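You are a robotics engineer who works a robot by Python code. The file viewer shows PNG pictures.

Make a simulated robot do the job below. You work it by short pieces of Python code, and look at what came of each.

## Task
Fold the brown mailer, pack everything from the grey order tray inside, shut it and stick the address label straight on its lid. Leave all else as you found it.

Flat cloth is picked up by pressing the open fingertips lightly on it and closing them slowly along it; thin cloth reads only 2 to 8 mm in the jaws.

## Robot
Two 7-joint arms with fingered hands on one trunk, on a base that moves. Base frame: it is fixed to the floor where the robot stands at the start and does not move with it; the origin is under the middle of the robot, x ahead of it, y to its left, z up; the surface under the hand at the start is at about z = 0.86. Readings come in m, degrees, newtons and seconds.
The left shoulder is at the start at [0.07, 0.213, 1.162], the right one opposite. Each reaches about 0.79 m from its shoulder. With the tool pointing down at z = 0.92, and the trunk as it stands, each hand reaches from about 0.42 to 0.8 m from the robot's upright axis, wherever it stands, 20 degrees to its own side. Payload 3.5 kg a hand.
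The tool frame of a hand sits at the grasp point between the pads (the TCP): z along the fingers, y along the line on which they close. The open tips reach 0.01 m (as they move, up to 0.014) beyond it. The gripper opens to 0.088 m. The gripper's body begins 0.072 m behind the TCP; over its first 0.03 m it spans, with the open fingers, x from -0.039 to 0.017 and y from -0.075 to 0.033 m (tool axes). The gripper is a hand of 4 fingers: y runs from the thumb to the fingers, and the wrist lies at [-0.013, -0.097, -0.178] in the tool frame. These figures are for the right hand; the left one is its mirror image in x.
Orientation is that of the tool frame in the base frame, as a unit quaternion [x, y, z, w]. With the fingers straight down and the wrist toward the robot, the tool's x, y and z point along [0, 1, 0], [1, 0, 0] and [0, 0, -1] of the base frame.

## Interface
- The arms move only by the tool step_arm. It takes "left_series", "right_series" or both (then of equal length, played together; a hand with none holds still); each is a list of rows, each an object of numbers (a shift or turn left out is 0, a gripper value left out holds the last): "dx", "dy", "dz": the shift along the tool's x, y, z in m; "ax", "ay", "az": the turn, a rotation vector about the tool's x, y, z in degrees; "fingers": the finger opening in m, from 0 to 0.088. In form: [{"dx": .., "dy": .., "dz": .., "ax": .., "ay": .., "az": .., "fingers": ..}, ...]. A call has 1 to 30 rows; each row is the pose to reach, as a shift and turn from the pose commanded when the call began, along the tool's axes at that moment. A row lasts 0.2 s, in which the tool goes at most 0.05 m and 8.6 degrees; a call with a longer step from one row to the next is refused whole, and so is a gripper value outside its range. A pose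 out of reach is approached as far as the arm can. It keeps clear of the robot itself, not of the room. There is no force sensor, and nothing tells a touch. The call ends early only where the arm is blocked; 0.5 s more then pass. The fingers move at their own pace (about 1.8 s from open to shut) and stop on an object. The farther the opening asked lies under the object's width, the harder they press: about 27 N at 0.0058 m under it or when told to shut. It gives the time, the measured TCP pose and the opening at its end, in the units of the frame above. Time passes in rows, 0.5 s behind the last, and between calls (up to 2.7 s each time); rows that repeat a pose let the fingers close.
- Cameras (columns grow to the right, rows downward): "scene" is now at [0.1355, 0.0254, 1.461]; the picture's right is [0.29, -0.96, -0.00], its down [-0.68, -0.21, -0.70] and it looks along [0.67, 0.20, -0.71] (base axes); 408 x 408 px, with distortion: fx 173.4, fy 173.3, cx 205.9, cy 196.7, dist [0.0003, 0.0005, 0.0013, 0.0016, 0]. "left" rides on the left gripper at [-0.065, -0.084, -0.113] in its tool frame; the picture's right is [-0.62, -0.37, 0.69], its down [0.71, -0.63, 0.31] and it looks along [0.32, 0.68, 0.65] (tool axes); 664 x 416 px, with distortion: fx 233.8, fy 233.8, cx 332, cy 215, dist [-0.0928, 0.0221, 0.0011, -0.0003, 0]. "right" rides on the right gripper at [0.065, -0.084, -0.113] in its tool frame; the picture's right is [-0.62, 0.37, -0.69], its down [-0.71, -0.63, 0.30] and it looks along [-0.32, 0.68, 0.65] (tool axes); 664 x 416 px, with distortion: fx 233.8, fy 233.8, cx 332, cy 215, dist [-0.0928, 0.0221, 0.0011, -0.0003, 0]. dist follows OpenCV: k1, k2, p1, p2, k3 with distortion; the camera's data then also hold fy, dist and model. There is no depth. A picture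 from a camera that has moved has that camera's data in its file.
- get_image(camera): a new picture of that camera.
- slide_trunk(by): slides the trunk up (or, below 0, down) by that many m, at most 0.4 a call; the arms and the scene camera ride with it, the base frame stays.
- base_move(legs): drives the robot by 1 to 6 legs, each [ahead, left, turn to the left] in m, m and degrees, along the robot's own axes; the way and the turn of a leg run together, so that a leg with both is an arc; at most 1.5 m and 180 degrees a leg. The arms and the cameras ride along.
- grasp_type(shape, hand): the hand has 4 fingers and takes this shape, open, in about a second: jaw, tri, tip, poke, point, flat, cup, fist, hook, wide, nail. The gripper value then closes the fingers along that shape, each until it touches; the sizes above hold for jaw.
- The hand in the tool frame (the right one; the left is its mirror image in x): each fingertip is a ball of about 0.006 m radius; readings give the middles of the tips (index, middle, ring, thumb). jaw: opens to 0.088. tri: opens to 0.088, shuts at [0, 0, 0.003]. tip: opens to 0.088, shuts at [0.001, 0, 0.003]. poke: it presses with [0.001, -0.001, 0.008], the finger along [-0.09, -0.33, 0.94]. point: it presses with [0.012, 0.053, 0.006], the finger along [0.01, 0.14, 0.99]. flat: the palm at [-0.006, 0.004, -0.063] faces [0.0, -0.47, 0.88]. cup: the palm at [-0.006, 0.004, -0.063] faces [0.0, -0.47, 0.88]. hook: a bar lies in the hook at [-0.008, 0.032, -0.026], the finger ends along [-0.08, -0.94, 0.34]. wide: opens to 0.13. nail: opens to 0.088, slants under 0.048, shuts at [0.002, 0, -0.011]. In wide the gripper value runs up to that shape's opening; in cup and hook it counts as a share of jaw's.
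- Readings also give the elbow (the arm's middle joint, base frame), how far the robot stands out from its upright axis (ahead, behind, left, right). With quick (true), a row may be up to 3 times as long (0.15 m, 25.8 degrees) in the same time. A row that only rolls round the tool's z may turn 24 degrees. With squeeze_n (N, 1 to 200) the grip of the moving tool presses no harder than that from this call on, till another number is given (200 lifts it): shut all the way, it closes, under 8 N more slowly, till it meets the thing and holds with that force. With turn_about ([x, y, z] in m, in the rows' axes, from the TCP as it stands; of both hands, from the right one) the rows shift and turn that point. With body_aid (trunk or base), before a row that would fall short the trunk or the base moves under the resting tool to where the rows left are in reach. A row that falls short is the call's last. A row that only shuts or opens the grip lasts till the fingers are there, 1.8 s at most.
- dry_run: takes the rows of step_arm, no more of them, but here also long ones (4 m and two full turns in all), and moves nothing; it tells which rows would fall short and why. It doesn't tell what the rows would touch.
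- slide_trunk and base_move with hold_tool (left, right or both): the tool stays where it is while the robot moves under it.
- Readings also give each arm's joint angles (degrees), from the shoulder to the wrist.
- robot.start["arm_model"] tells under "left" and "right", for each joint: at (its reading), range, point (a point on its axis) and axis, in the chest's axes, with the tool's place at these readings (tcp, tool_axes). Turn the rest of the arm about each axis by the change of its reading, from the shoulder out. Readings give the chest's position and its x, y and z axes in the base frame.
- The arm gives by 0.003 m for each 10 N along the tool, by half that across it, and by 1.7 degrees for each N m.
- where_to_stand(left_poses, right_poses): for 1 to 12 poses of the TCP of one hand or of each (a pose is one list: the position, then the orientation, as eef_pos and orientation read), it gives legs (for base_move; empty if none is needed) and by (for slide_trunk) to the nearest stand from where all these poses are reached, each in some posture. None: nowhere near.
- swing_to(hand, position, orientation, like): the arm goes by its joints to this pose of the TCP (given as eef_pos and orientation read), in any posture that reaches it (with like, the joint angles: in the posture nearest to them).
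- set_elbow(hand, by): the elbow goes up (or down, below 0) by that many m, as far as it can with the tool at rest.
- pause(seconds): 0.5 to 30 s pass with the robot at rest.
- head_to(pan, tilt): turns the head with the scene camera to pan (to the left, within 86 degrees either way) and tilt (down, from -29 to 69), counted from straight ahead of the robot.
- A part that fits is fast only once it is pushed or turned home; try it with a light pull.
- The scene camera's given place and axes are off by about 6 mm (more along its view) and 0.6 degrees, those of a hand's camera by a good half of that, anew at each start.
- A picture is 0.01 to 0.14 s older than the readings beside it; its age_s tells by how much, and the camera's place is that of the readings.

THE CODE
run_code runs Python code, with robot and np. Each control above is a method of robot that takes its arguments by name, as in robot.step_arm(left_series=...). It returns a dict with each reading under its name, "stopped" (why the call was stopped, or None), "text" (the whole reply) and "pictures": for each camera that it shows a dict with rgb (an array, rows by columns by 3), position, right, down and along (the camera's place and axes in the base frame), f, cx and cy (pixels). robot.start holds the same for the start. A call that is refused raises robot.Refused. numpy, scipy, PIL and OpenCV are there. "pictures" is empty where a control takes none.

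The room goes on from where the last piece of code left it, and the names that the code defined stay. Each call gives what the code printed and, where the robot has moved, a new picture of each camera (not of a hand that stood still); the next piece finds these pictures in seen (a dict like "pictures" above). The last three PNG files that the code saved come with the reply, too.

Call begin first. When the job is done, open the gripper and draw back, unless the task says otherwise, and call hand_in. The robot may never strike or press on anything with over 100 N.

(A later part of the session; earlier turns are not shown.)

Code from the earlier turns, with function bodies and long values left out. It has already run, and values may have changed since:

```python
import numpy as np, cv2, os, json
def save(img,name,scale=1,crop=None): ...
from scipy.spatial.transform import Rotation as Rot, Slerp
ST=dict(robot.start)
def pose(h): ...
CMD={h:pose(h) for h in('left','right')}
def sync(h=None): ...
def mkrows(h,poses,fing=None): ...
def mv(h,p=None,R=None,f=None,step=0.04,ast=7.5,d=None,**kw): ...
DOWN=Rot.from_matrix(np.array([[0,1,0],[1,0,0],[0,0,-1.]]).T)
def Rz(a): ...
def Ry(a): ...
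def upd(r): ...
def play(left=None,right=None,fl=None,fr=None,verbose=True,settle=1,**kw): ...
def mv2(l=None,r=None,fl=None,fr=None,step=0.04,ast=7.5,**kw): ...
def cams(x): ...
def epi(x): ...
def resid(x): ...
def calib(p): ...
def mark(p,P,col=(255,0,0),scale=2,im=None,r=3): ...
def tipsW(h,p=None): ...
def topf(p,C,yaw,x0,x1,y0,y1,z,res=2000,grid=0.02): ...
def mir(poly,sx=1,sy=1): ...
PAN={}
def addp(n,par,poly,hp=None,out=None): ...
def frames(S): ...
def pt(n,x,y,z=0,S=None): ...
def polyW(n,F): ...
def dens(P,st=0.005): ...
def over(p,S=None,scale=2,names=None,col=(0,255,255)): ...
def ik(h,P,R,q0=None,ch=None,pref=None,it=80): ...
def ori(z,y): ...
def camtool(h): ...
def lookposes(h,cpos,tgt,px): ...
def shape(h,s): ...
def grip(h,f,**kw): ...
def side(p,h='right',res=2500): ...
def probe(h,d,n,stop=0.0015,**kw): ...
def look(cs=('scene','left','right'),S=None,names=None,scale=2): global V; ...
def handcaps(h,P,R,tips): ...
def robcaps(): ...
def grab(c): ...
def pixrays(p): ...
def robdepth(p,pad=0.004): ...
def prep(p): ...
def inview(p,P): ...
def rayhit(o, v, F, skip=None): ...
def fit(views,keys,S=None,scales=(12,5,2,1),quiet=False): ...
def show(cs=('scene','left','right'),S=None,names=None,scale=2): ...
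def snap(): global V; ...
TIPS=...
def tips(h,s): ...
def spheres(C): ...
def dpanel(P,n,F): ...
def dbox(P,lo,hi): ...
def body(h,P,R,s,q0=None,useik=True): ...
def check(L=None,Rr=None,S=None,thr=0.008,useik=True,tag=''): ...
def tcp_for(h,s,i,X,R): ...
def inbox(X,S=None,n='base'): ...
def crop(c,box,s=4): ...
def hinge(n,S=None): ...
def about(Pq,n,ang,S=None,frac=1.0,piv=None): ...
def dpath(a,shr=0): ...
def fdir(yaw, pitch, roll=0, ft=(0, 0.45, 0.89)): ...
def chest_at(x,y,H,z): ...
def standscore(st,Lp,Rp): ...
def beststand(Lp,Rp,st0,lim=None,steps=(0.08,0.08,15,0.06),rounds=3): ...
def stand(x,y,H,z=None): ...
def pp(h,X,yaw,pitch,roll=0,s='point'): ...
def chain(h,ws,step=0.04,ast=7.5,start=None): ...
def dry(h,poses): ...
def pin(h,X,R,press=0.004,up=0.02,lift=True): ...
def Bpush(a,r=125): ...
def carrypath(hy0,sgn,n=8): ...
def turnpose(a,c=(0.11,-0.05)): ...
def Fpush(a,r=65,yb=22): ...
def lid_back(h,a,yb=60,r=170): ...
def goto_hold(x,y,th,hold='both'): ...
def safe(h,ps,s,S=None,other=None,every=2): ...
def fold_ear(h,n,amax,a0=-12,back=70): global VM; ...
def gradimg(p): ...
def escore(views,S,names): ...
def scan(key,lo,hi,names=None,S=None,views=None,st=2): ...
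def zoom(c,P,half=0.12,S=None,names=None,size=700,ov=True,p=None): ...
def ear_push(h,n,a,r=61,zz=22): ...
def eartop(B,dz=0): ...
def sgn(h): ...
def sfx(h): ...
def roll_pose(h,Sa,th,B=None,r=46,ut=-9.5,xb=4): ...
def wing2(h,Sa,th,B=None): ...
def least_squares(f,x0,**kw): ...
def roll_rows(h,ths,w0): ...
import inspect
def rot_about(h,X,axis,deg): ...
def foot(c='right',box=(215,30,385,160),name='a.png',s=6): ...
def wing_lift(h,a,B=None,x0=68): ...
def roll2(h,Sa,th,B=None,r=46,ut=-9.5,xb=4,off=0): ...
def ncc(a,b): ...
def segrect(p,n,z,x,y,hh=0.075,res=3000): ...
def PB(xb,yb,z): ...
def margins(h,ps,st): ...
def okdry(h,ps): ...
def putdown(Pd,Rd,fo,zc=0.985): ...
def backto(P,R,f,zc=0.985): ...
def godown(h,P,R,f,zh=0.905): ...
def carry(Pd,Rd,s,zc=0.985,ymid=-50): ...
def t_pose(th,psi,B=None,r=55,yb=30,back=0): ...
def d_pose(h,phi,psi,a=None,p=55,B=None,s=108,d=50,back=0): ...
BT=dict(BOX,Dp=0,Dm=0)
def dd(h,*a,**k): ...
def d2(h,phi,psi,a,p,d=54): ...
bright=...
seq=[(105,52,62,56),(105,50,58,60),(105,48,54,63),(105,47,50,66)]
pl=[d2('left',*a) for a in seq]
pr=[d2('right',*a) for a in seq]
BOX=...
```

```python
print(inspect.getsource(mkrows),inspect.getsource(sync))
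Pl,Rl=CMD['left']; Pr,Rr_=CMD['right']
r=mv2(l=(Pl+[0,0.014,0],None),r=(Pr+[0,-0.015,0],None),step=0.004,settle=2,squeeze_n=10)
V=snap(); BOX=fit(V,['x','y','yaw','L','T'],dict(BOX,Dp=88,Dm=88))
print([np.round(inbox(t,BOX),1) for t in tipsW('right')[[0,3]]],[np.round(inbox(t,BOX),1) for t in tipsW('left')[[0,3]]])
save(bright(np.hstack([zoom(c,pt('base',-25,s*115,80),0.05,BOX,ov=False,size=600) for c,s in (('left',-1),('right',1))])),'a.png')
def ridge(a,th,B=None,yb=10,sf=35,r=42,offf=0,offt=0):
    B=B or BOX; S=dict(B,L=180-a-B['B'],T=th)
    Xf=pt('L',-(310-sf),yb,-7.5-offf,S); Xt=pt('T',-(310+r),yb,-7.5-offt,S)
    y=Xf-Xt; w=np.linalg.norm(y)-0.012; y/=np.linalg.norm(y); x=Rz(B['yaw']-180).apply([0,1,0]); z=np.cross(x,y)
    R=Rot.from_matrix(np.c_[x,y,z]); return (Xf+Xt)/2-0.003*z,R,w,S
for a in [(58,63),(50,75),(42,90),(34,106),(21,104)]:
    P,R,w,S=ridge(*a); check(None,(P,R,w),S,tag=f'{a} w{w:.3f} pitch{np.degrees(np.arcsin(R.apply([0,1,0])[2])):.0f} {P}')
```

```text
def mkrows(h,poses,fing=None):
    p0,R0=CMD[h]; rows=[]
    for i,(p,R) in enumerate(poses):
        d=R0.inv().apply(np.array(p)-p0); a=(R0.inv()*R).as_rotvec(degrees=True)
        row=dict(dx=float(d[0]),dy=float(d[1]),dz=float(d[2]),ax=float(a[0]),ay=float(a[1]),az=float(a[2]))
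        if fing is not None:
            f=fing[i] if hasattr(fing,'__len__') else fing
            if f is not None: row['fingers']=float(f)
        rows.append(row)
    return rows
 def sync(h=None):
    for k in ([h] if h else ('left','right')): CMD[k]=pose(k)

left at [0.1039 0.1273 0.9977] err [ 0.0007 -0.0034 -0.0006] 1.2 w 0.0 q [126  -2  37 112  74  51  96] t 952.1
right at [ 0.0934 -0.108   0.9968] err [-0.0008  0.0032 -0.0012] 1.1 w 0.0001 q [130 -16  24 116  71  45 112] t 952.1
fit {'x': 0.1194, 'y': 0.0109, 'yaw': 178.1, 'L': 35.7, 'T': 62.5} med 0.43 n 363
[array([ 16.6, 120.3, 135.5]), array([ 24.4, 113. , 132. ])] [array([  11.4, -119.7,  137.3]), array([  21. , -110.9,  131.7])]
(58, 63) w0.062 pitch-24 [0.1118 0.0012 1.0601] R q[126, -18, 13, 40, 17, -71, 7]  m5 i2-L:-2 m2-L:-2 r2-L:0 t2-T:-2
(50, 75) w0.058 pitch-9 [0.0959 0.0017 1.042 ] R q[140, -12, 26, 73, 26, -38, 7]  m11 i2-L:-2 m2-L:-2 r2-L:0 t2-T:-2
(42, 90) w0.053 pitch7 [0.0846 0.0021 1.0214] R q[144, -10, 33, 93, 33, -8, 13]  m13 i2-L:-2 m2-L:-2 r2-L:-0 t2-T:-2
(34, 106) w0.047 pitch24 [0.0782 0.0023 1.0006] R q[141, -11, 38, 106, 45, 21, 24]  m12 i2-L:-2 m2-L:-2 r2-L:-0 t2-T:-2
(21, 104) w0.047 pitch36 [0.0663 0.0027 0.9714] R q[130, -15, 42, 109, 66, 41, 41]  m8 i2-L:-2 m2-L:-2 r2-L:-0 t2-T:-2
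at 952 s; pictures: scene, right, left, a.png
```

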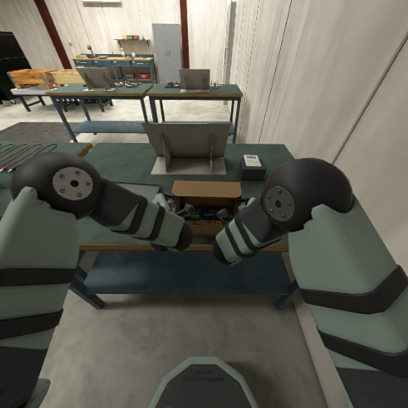

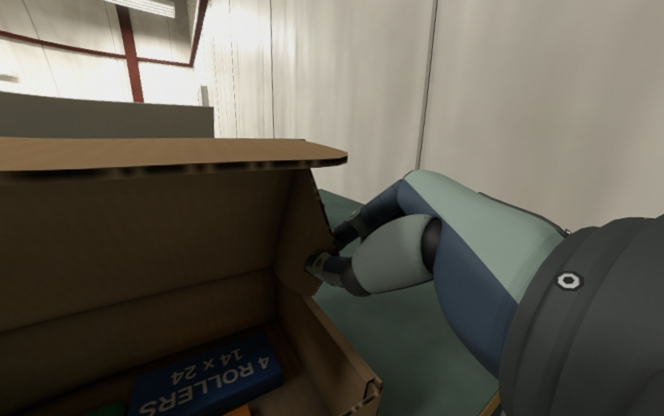

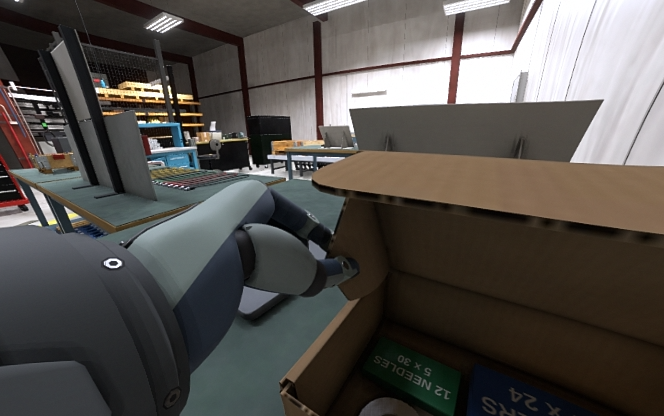

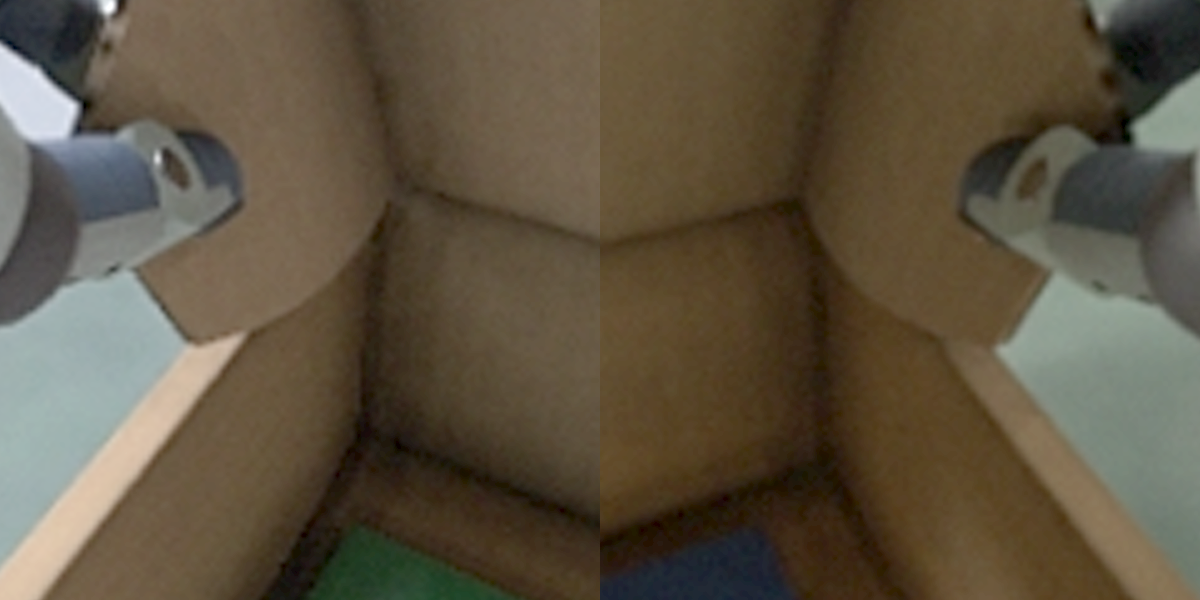

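```python
grip('right',0.022,settle=2); sync('right')
Pr,Rr_=CMD['right']
ws=[(Pr+[-0.03,-0.006,-0.004],Rr_),(Pr+[-0.035,-0.09,-0.004],Rr_),(Pr+[-0.02,-0.12,0.05],Rz(10)*Ry(-30)*DOWN),([0.11,-0.20,1.11],Rz(5)*DOWN)]
ps=chain('right',ws,step=0.02)
TIPS['tip22']=[[0.001,0.017,0.003],[-0.007,-0.003,-0.04],[-0.021,-0.006,-0.046],[0,-0.017,0.003]]
for w_ in ps[:8]+ps[8::3]: check((*pose('left'),'tipc'),(*w_,'tip22'),BOX,useik=False,tag=w_[0])
okdry('right',ps)
```

```text
right at [ 0.0955 -0.1057  0.9904] err [ 0.0012  0.0055 -0.0076] 1.7 w 0.0251 q [129 -16  24 115  71  45 111] t 955.1
[ 0.0805 -0.1087  0.9884] L i2-Dm:-6 t2-Dm:-3 | R i2-Dp:7 | hh cam-cam:57
[ 0.0655 -0.1117  0.9864] L i2-Dm:-6 t2-Dm:-3 | R  | hh cam-cam:65
[ 0.0645 -0.1285  0.9864] L i2-Dm:-6 t2-Dm:-3 | R  | hh cam-cam:80
[ 0.0635 -0.1453  0.9864] L i2-Dm:-6 t2-Dm:-3 | R  | hh cam-cam:97
[ 0.0625 -0.1621  0.9864] L i2-Dm:-6 t2-Dm:-3 | R  | hh cam-cam:113
[ 0.0615 -0.1789  0.9864] L i2-Dm:-6 t2-Dm:-3 | R  | hh cam-cam:129
[ 0.0605 -0.1957  0.9864] L i2-Dm:-6 t2-Dm:-3 | R  | hh cam-cam:146
[ 0.0622 -0.199   0.9924] L i2-Dm:-6 t2-Dm:-3 | R  | hh cam-cam:151
[ 0.0638 -0.2024  0.9984] L i2-Dm:-6 t2-Dm:-3 | R  | hh cam-cam:157
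[ 0.0688 -0.2124  1.0164] L i2-Dm:-6 t2-Dm:-3 | R  | hh cam-cam:177
[ 0.0738 -0.2224  1.0344] L i2-Dm:-6 t2-Dm:-3 | R  | hh cam-cam:201
[ 0.0893 -0.2154  1.0682] L i2-Dm:-6 t2-Dm:-3 | R  | hh cam-cam:199
[ 0.11 -0.2   1.11] L i2-Dm:-6 t2-Dm:-3 | R  | hh cam-cam:213
every row is in reach
at 955 s; pictures: scene, right
```

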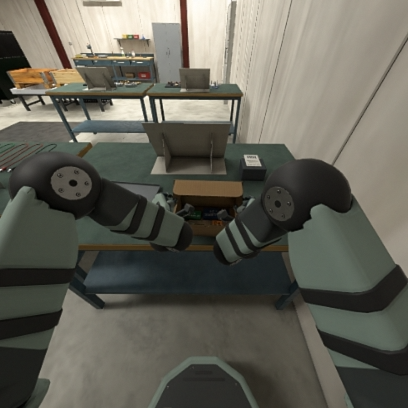

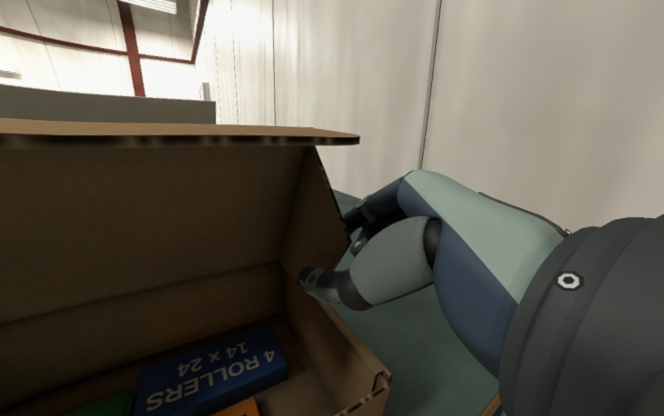

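```python
r=play(right=ps,settle=2)
shape('right','tri'); grip('right',0.075,settle=2)
V=snap(); BOX=fit(V,['x','y','yaw','L','T'],BOX); show(['scene','left','right'],BOX)
a0=180-BOX['B']-BOX['L']; print('a',a0)
P,R,w,S=ridge(a0,BOX['T'],yb=35,offf=4,offt=6); print(P,w)
zt=R.apply([0,0,1])
ps=chain('right',[(P+[0,-0.04,0.05],R),(P-0.03*zt,R),(P,R)],step=0.025)
for w_ in ps[::2]+[ps[-1]]: check((*pose('left'),'tipc'),(*w_,w),BOX,useik=True,tag=w_[0])
okdry('right',ps)
```

```text
right at [ 0.1108 -0.2011  1.1099] err [ 0.0008 -0.0011 -0.0001] 0.3 w 0.025 q [150 -11 -26  84 -35 -27  13] t 959.9
right at [ 0.1108 -0.2011  1.1098] err [ 0.0008 -0.0011 -0.0002] 0.2 w 0.0738 q [150 -11 -26  84 -35 -26  13] t 961.9
fit {'x': 0.1194, 'y': 0.0035, 'yaw': 178.4, 'L': 35.5, 'T': 58.9} med 0.49 n 730
a 56.99912217641538
[ 0.111  -0.0313  1.064 ] 0.06735650041770849
[ 0.1102 -0.1786  1.1107] L q[127, -5, 33, 112, 69, 49, 96]  m15 i2-Dm:0 t2-Dm:-8 | R q[149, -10, -19, 79, -30, -35, 15]  m13  | hh cam-cam:201
[ 0.1105 -0.1357  1.112 ] L q[127, -5, 33, 112, 69, 49, 96]  m15 i2-Dm:0 t2-Dm:-8 | R q[143, -10, -15, 66, -30, -51, 25]  m13  | hh cam-cam:185
[ 0.1108 -0.0928  1.1134] L q[127, -5, 33, 112, 69, 49, 96]  m15 i2-Dm:0 t2-Dm:-8 | R q[134, -9, -7, 47, -31, -70, 34]  m14  | hh cam-t2:158
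[ 0.1177 -0.0515  1.1025] L q[127, -5, 33, 112, 69, 49, 96]  m15 i2-Dm:0 t2-Dm:-8 | R q[122, -10, 1, 27, -24, -84, 36]  m13  | hh cam-t2:128
[ 0.1177 -0.0315  1.0775] L q[127, -5, 33, 112, 69, 49, 96]  m15 i2-Dm:0 t2-Dm:-8 | R q[122, -13, 0, 30, -25, -80, 38]  m10  | hh cam-t2:109
[ 0.111  -0.0313  1.064 ] L q[127, -5, 33, 112, 69, 49, 96]  m15 i2-Dm:0 t2-Dm:-8 | R q[125, -14, -2, 39, -27, -74, 39]  m9 i2-L:2 m2-L:2 r2-L:5 t2-T:4 | hh cam-t2:104
every row is in reach
at 962 s; pictures: scene, right, a.png, b.png, c.png
```

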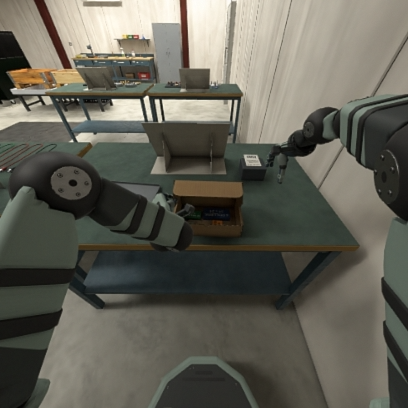

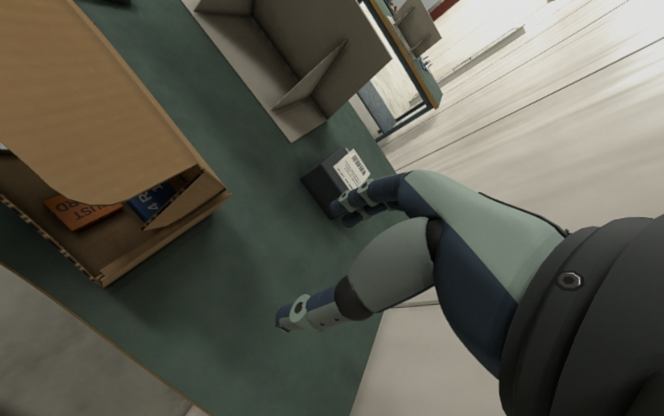

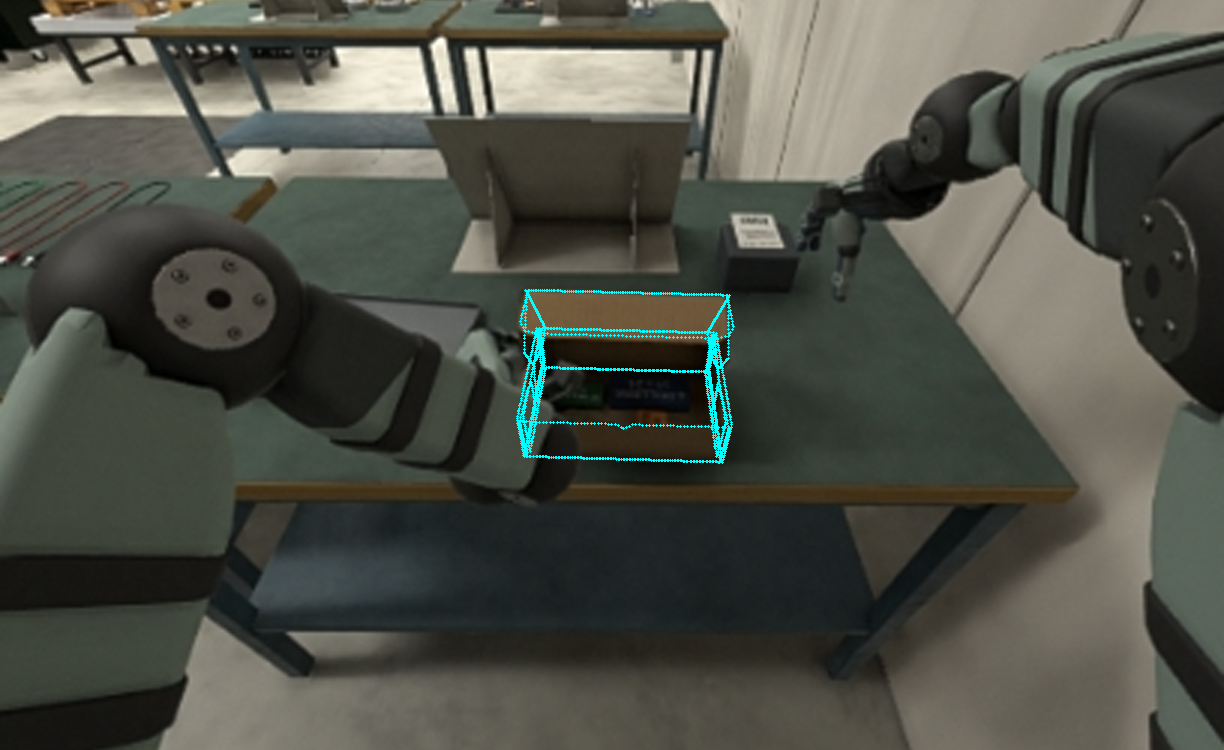

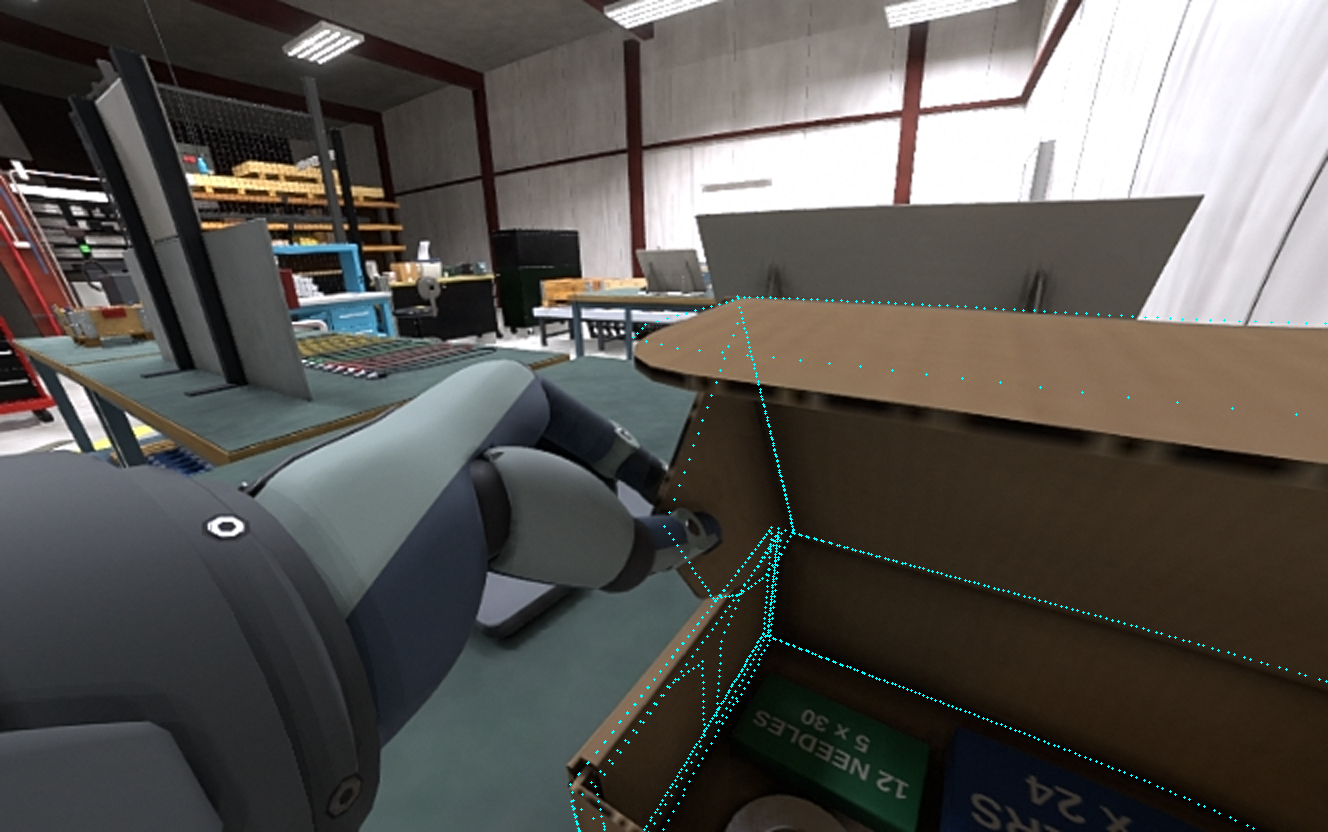

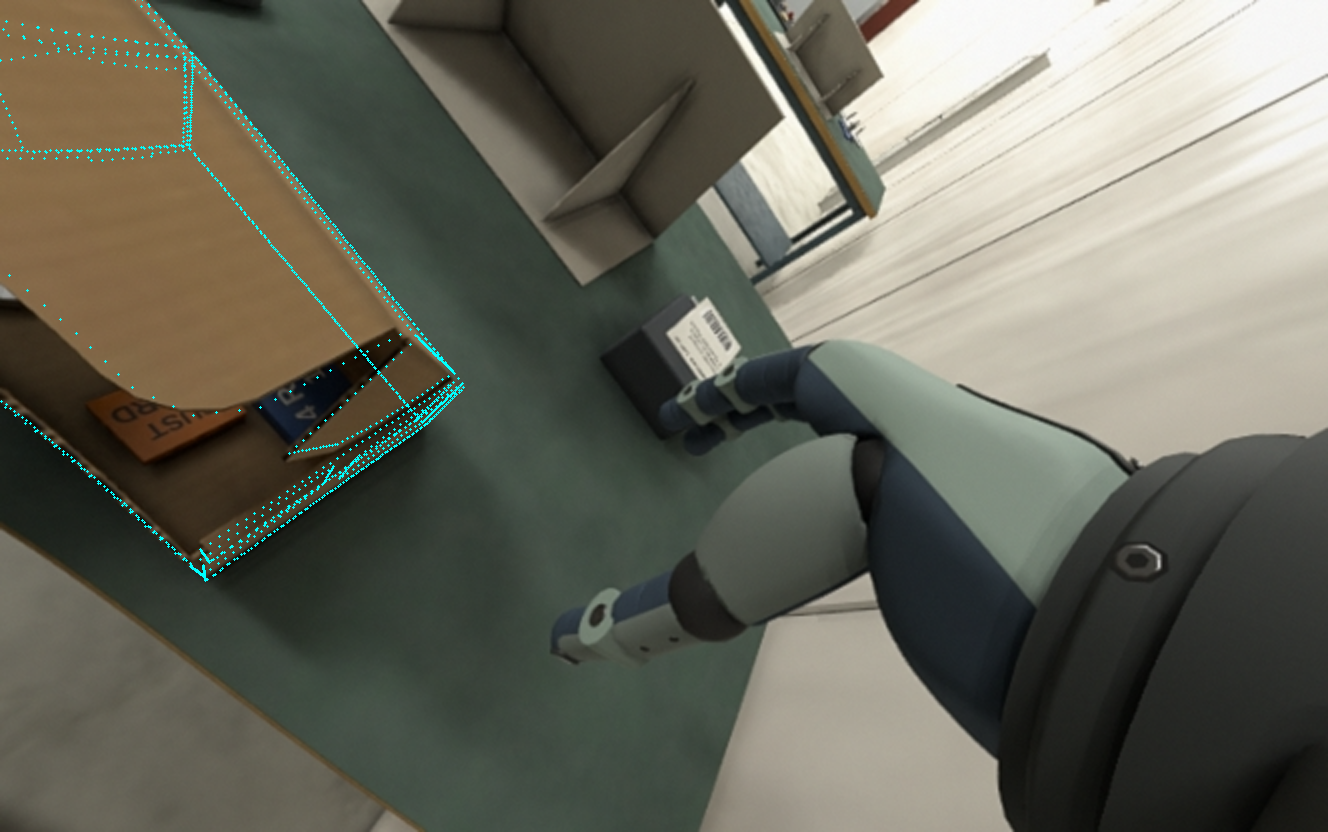

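```python
BOX.update(T=62,y=0.005)
P,R,w,S=ridge(57,62,yb=35,offf=4,offt=6); zt=R.apply([0,0,1])
ps=chain('right',[(P+[0,-0.04,0.05],R),(P-0.03*zt,R),(P,R)],step=0.025)
r=play(right=ps,fr=0.067,settle=3)
V=snap(); BOX=fit(V,['x','y','yaw','L','T'],BOX); show(['left','right'],BOX)
print([np.round(inbox(t,BOX,'L'),1) for t in tipsW('right')[[0,1]]],np.round(inbox(tipsW('right')[3],BOX,'T'),1))
```

```text
right at [ 0.1119 -0.0312  1.0615] err [ 0.0013 -0.0014 -0.0014] 0.3 w 0.0661 q [130 -15  -3  46 -25 -68  37] t 964.8
fit {'x': 0.1178, 'y': 0.0068, 'yaw': 177.8, 'L': 35.8, 'T': 60.3} med 0.35 n 583
[array([-272.9,   31.2,  -14.9]), array([-272. ,   45. ,  -14.3])] [-347.8   38.   -12.7]
at 965 s; pictures: scene, right, a.png, b.png
```

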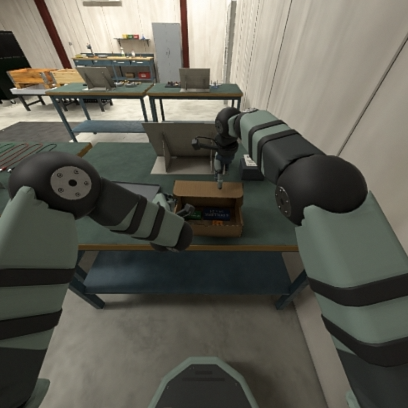

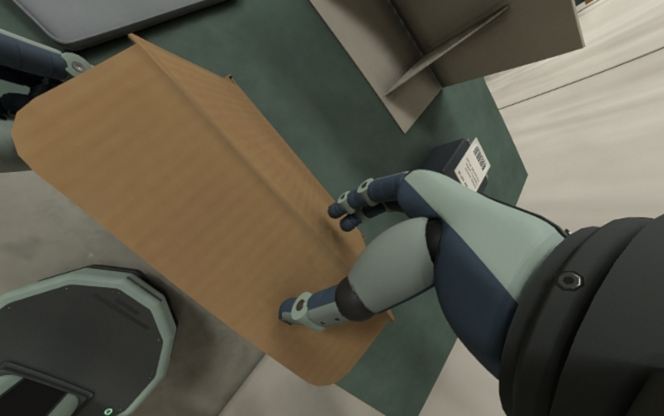

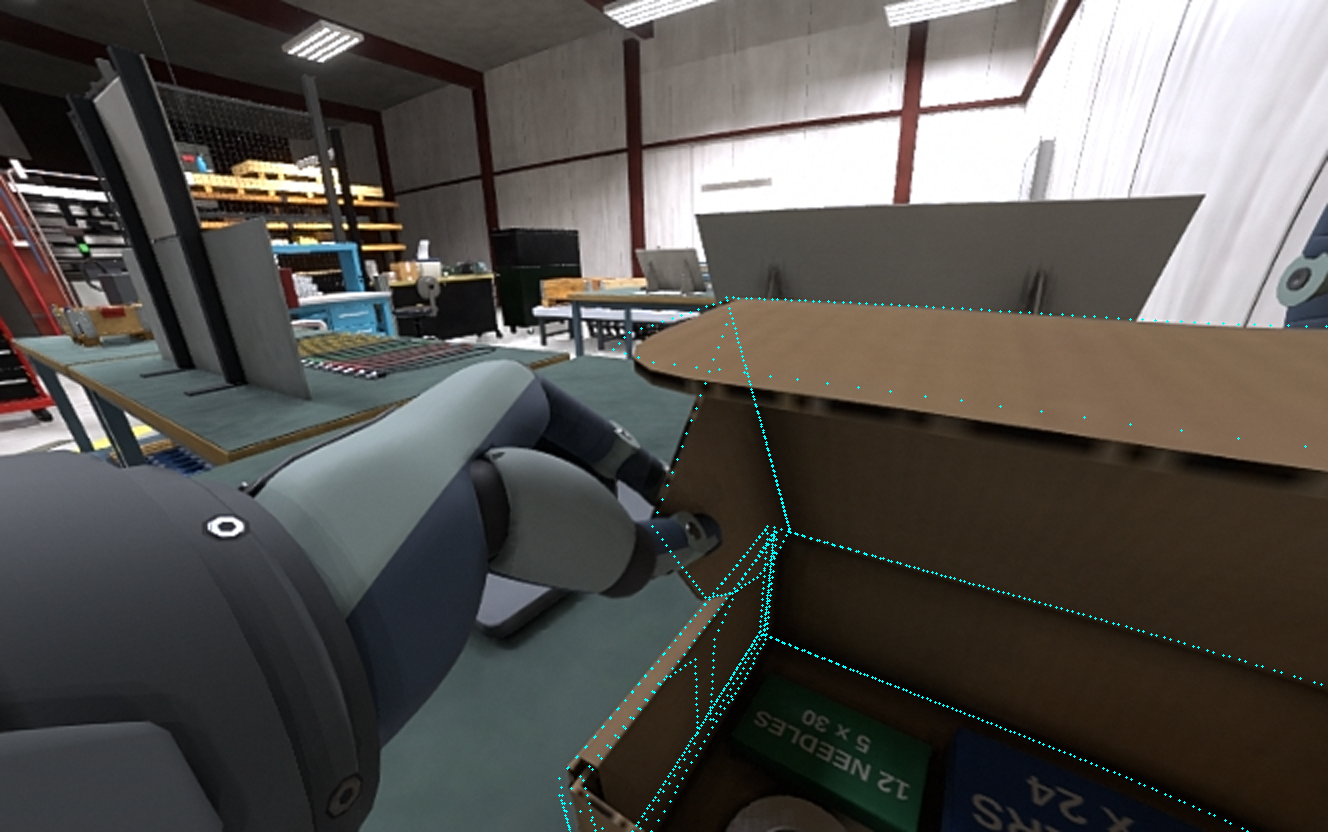

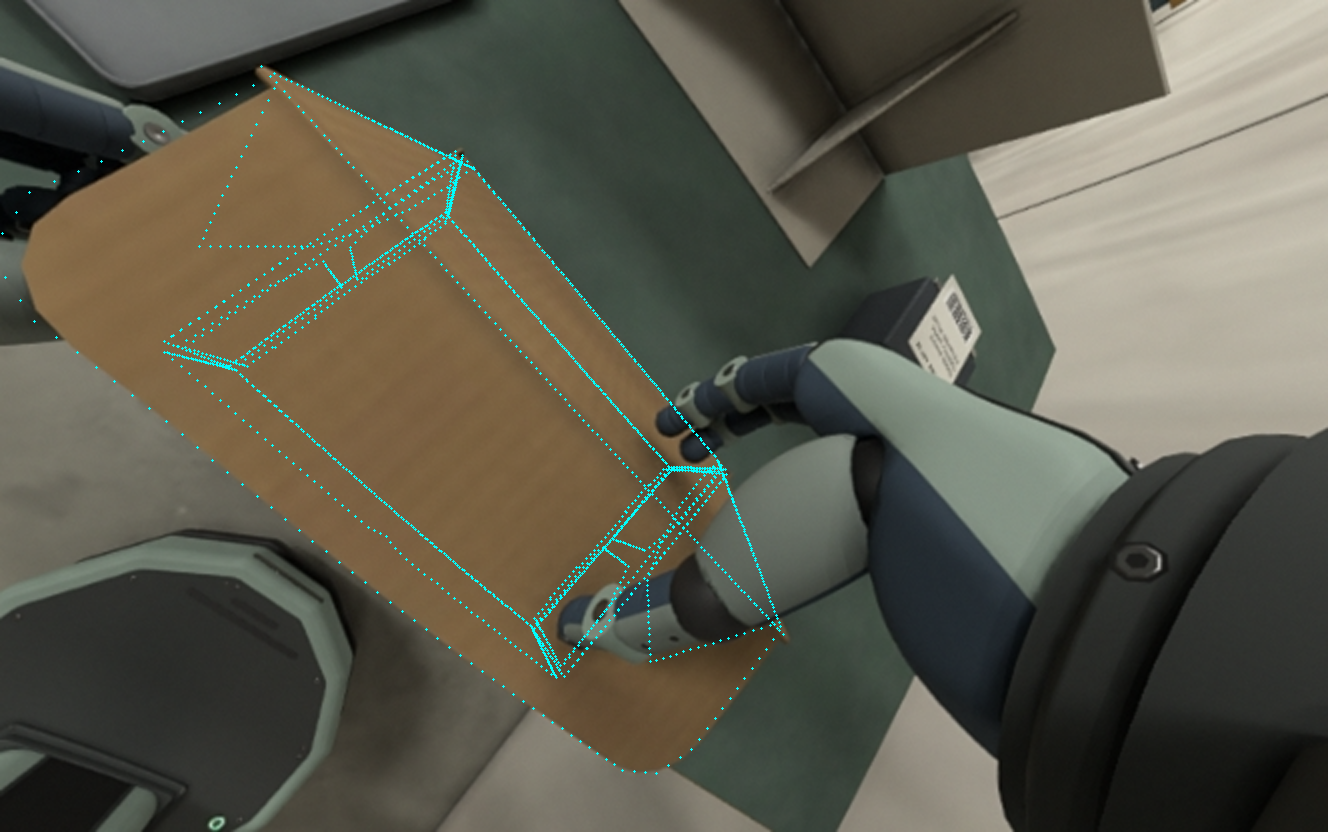

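```python
PAN['T']['poly']=np.array(PAN['T']['poly'])*[1,108/111,1]
BOX.update(y=0.0055,yaw=178.2,x=0.1185,T=62); BR=dict(BOX)
P,R,w,S=ridge(56,63,BR,yb=35); print(w)
r=mv('right',P,R,f=round(w,4),step=0.004,settle=3,squeeze_n=20)
grip('left',0.022,settle=2); sync('left')
Pl,Rl=CMD['left']
ws=[(Pl+[-0.032,0.006,-0.002],Rl),(Pl+[-0.037,0.09,-0.002],Rl),(Pl+[-0.02,0.14,0.02],Rz(-20)*Ry(-30)*DOWN),([0.07,0.28,0.97],Rz(-55)*Ry(-25)*DOWN)]
ps=chain('left',ws,step=0.02)
for w_ in ps[:4]+ps[4::4]+[ps[-1]]: check((*w_,'tip22'),(*pose('right'),w),BOX,useik=False,tag=w_[0])
if okdry('left',ps):
    r=play(left=ps,settle=3)
    V=snap(); BOX=fit(V,['x','y','yaw','L','T'],BOX); show(['scene','left','right'],BOX)
    print([np.round(inbox(t,BOX,'L'),1) for t in tipsW('right')[[0,1]]],np.round(inbox(tipsW('right')[3],BOX,'T'),1))
```

```text
0.0615817278504055
right at [ 0.1054 -0.028   1.0553] err [-0.0005  0.0011 -0.0016] 0.2 w 0.0634 q [134 -18  -5  55 -26 -60  38] t 966.1
left at [0.1042 0.1243 0.9948] err [ 0.0009 -0.0065 -0.0035] 1.6 w 0.0228 q [126  -2  37 112  73  51  95] t 968.8
[0.0882 0.1273 0.9938] L i2-Dm:7 t2-Dm:6 | R i2-L:-4 m2-L:-4 r2-L:-2 t2-T:-5 | hh cam-t2:112
[0.0722 0.1303 0.9928] L  | R i2-L:-4 m2-L:-4 r2-L:-2 t2-T:-5 | hh cam-t2:126
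[0.0712 0.1471 0.9928] L  | R i2-L:-4 m2-L:-4 r2-L:-2 t2-T:-5 | hh cam-t2:138
[0.0702 0.1639 0.9928] L  | R i2-L:-4 m2-L:-4 r2-L:-2 t2-T:-5 | hh cam-cam:146
[0.0692 0.1807 0.9928] L  | R i2-L:-4 m2-L:-4 r2-L:-2 t2-T:-5 | hh cam-cam:153
[0.0706 0.2243 0.9972] L  | R i2-L:-4 m2-L:-4 r2-L:-2 t2-T:-5 | hh cam-cam:184
[0.0774 0.2443 1.006 ] L  | R i2-L:-4 m2-L:-4 r2-L:-2 t2-T:-5 | hh cam-cam:213
[0.0842 0.2643 1.0148] L  | R i2-L:-4 m2-L:-4 r2-L:-2 t2-T:-5 | hh pi-cam:222
[0.0728 0.2769 0.979 ] L  | R i2-L:-4 m2-L:-4 r2-L:-2 t2-T:-5 | hh pi-cam:254
[0.07 0.28 0.97] L  | R i2-L:-4 m2-L:-4 r2-L:-2 t2-T:-5 | hh i1-cam:262
every row is in reach
left at [0.0696 0.2808 0.9715] err [-0.0004  0.0008  0.0015] 0.4 w 0.0228 q [126  22 -27  80 -76 -11 -48] t 974.5
fit {'x': 0.1216, 'y': 0.0041, 'yaw': 177.8, 'L': 38.0, 'T': 58.7} med 0.56 n 1112
[array([-277.2,   24.9,   -5.2]), array([-277.9,   39. ,   -5. ])] [-350.6   32.6   -4.6]
at 975 s; pictures: scene, right, left, a.png, b.png, c.png
```

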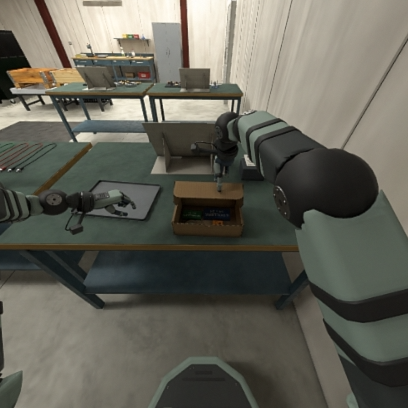

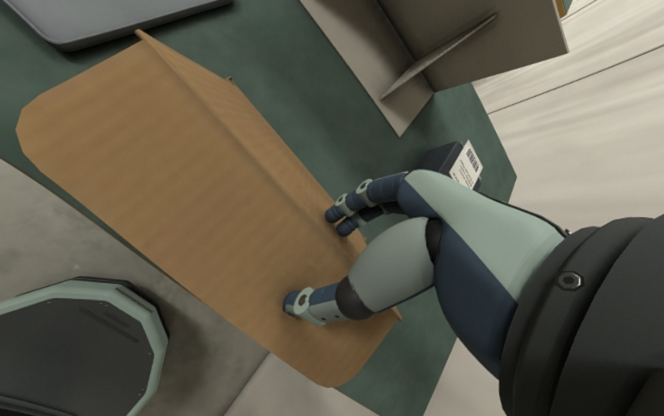

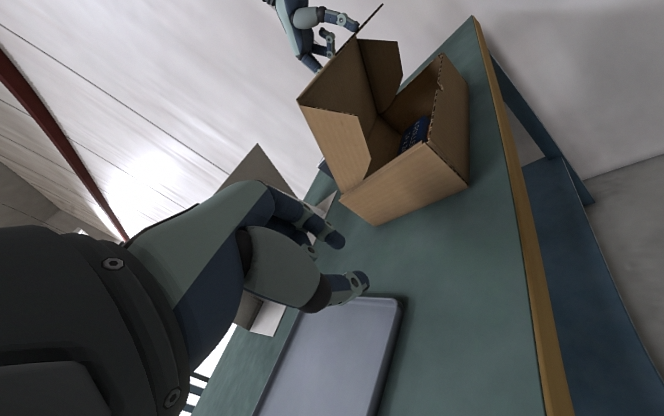

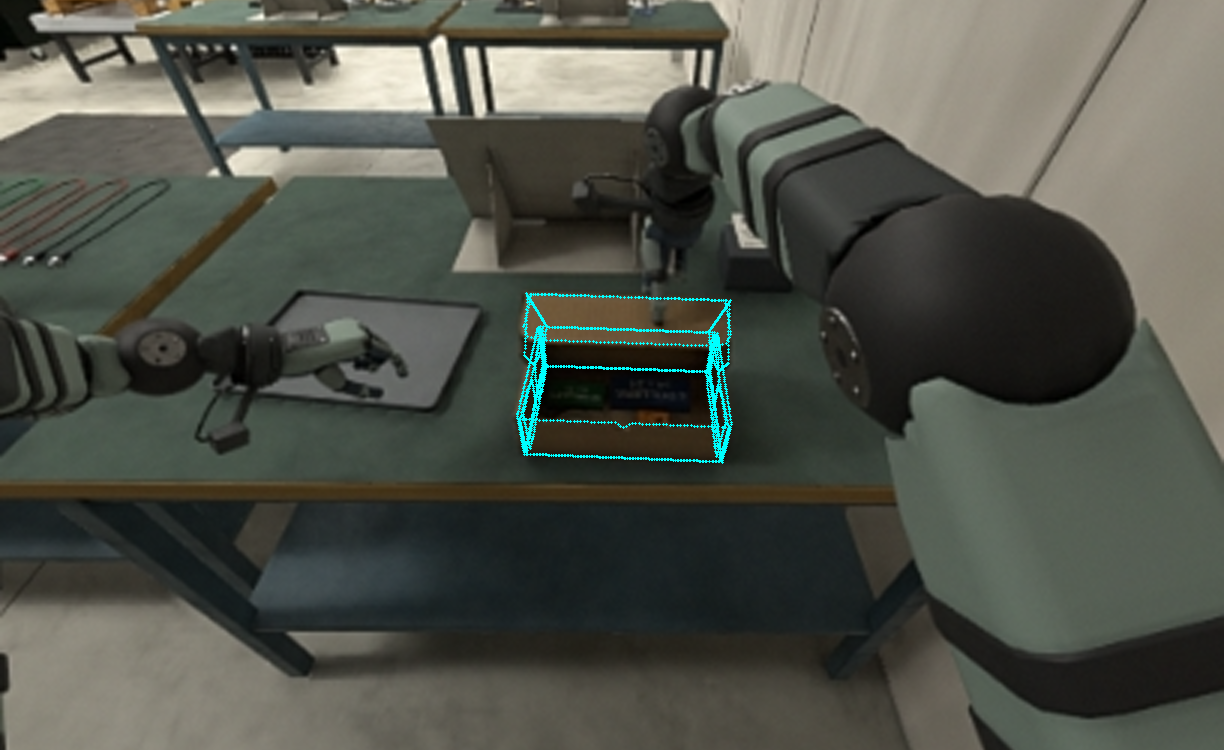

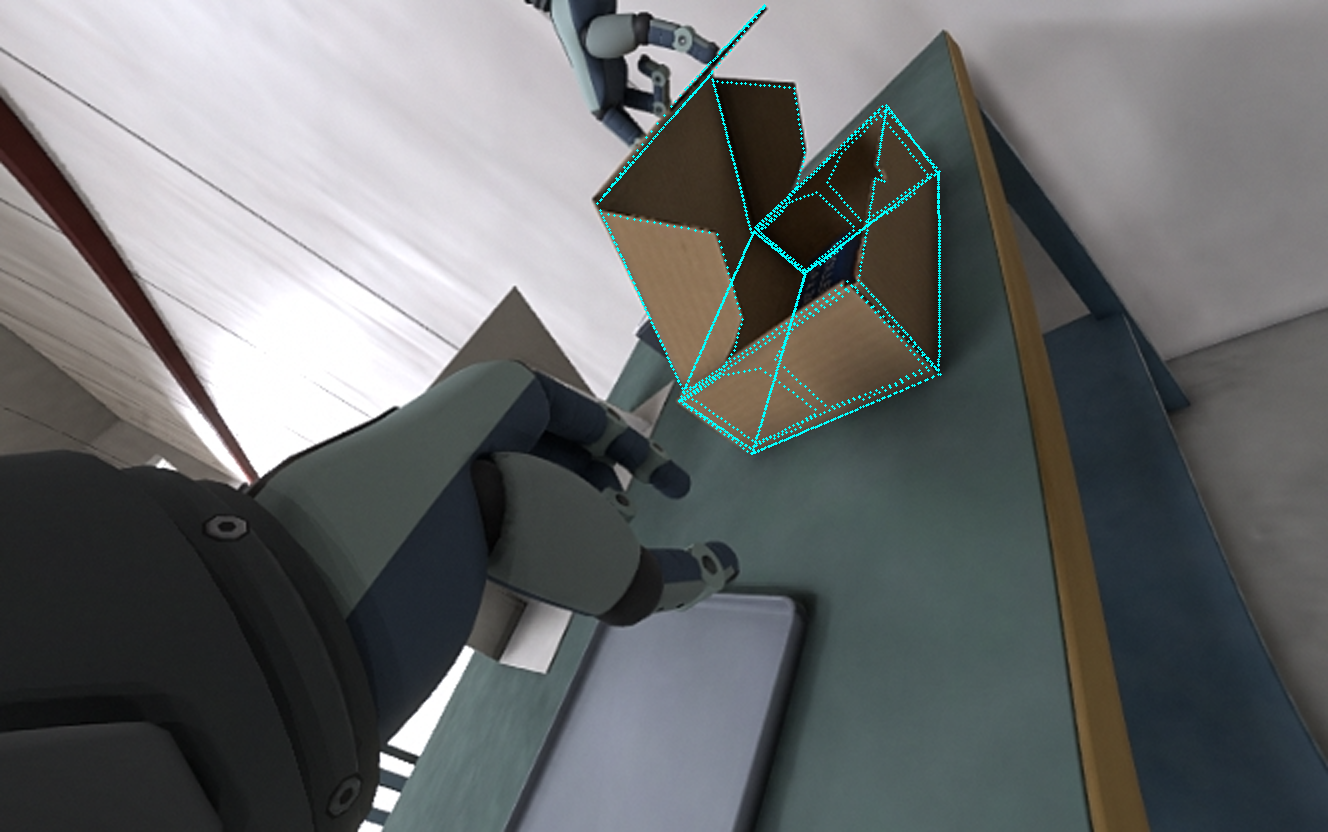

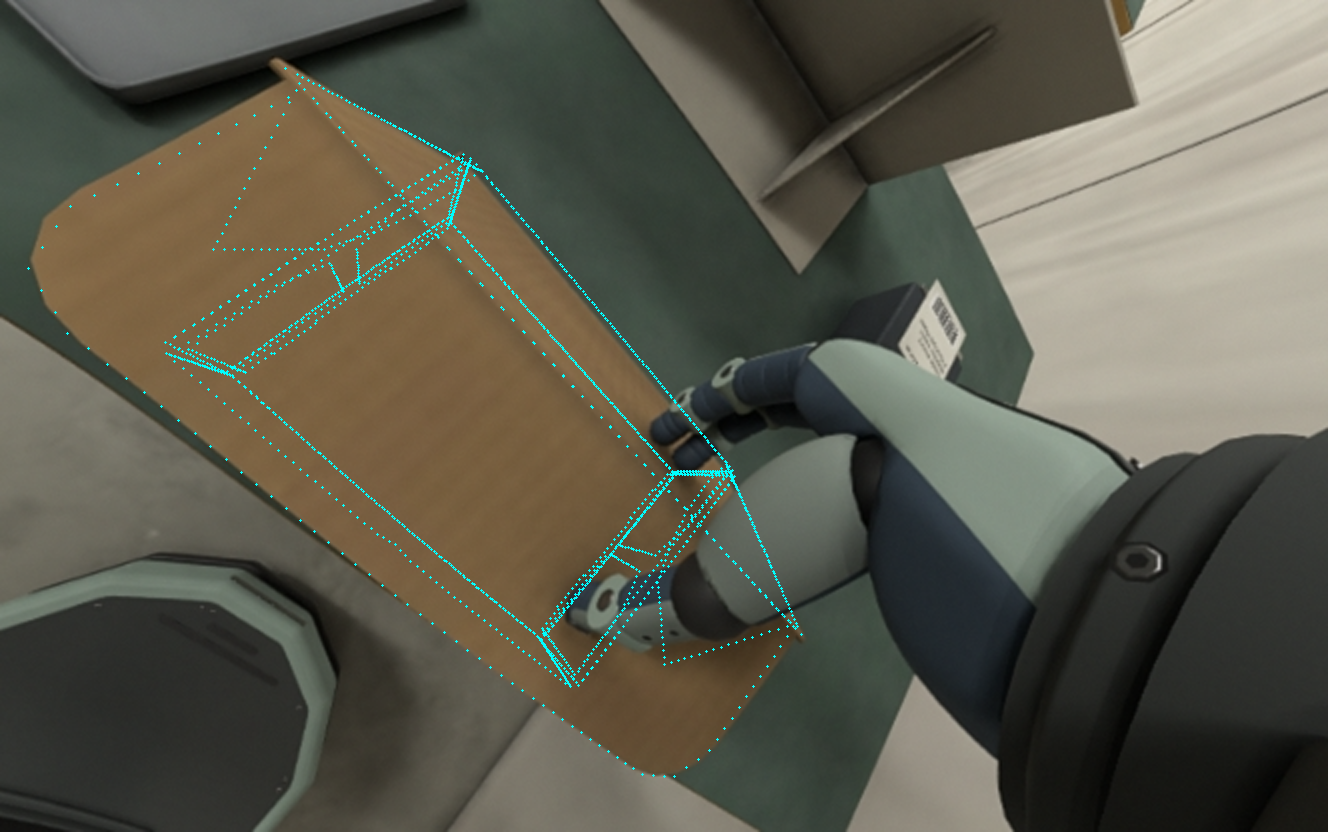

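```python
BR=dict(BOX,x=0.1205,y=0.005,yaw=178.0)
def ridge_rows(seq,w0,**k):
    ps=[];fs=[];w=w0
    for a in seq:
        P,R,wt,S=ridge(*a,BR,yb=35,**k)
        if w-wt>=0.0031: w=round(float(wt),4)
        ps.append((P,R)); fs.append(w)
    return ps,fs
seq=list(zip(np.linspace(54,35,14),np.linspace(64,104,14)))
ps,fs=ridge_rows(seq,0.0616); print(fs)
if okdry('right',ps):
    r=play(right=ps,fr=fs,settle=3)
    V=snap(); BOX=fit(V,['x','y','yaw','L','T'],dict(BOX,L=57,T=100)); show(['left','right'],BOX)
    print([np.round(inbox(t,BOX,'L'),1) for t in tipsW('right')[[0,1]]],np.round(inbox(tipsW('right')[3],BOX,'T'),1))
    print('T tip in box',inbox(pt('T',-380,0),BOX))
```

```text
[0.0616, 0.0616, 0.0616, 0.0616, 0.0579, 0.0579, 0.0579, 0.0579, 0.0538, 0.0538, 0.0538, 0.0501, 0.0501, 0.0501]
every row is in reach
right at [ 0.0777 -0.0294  1.0055] err [-0.0013 -0.0009  0.0023] 0.3 w 0.0511 q [147 -11  31 110  35  19  24] t 979.3
fit {'x': 0.1206, 'y': 0.0063, 'yaw': 177.7, 'L': 58.7, 'T': 92.3} med 0.34 n 940
[array([-276.9,   30.3,  -11.7]), array([-275.4,   44.5,  -11.7])] [-350.1   37.7   -2.6]
T tip in box [ 83.0158  -0.     101.7866]
at 979 s; pictures: scene, right, a.png, b.png
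```

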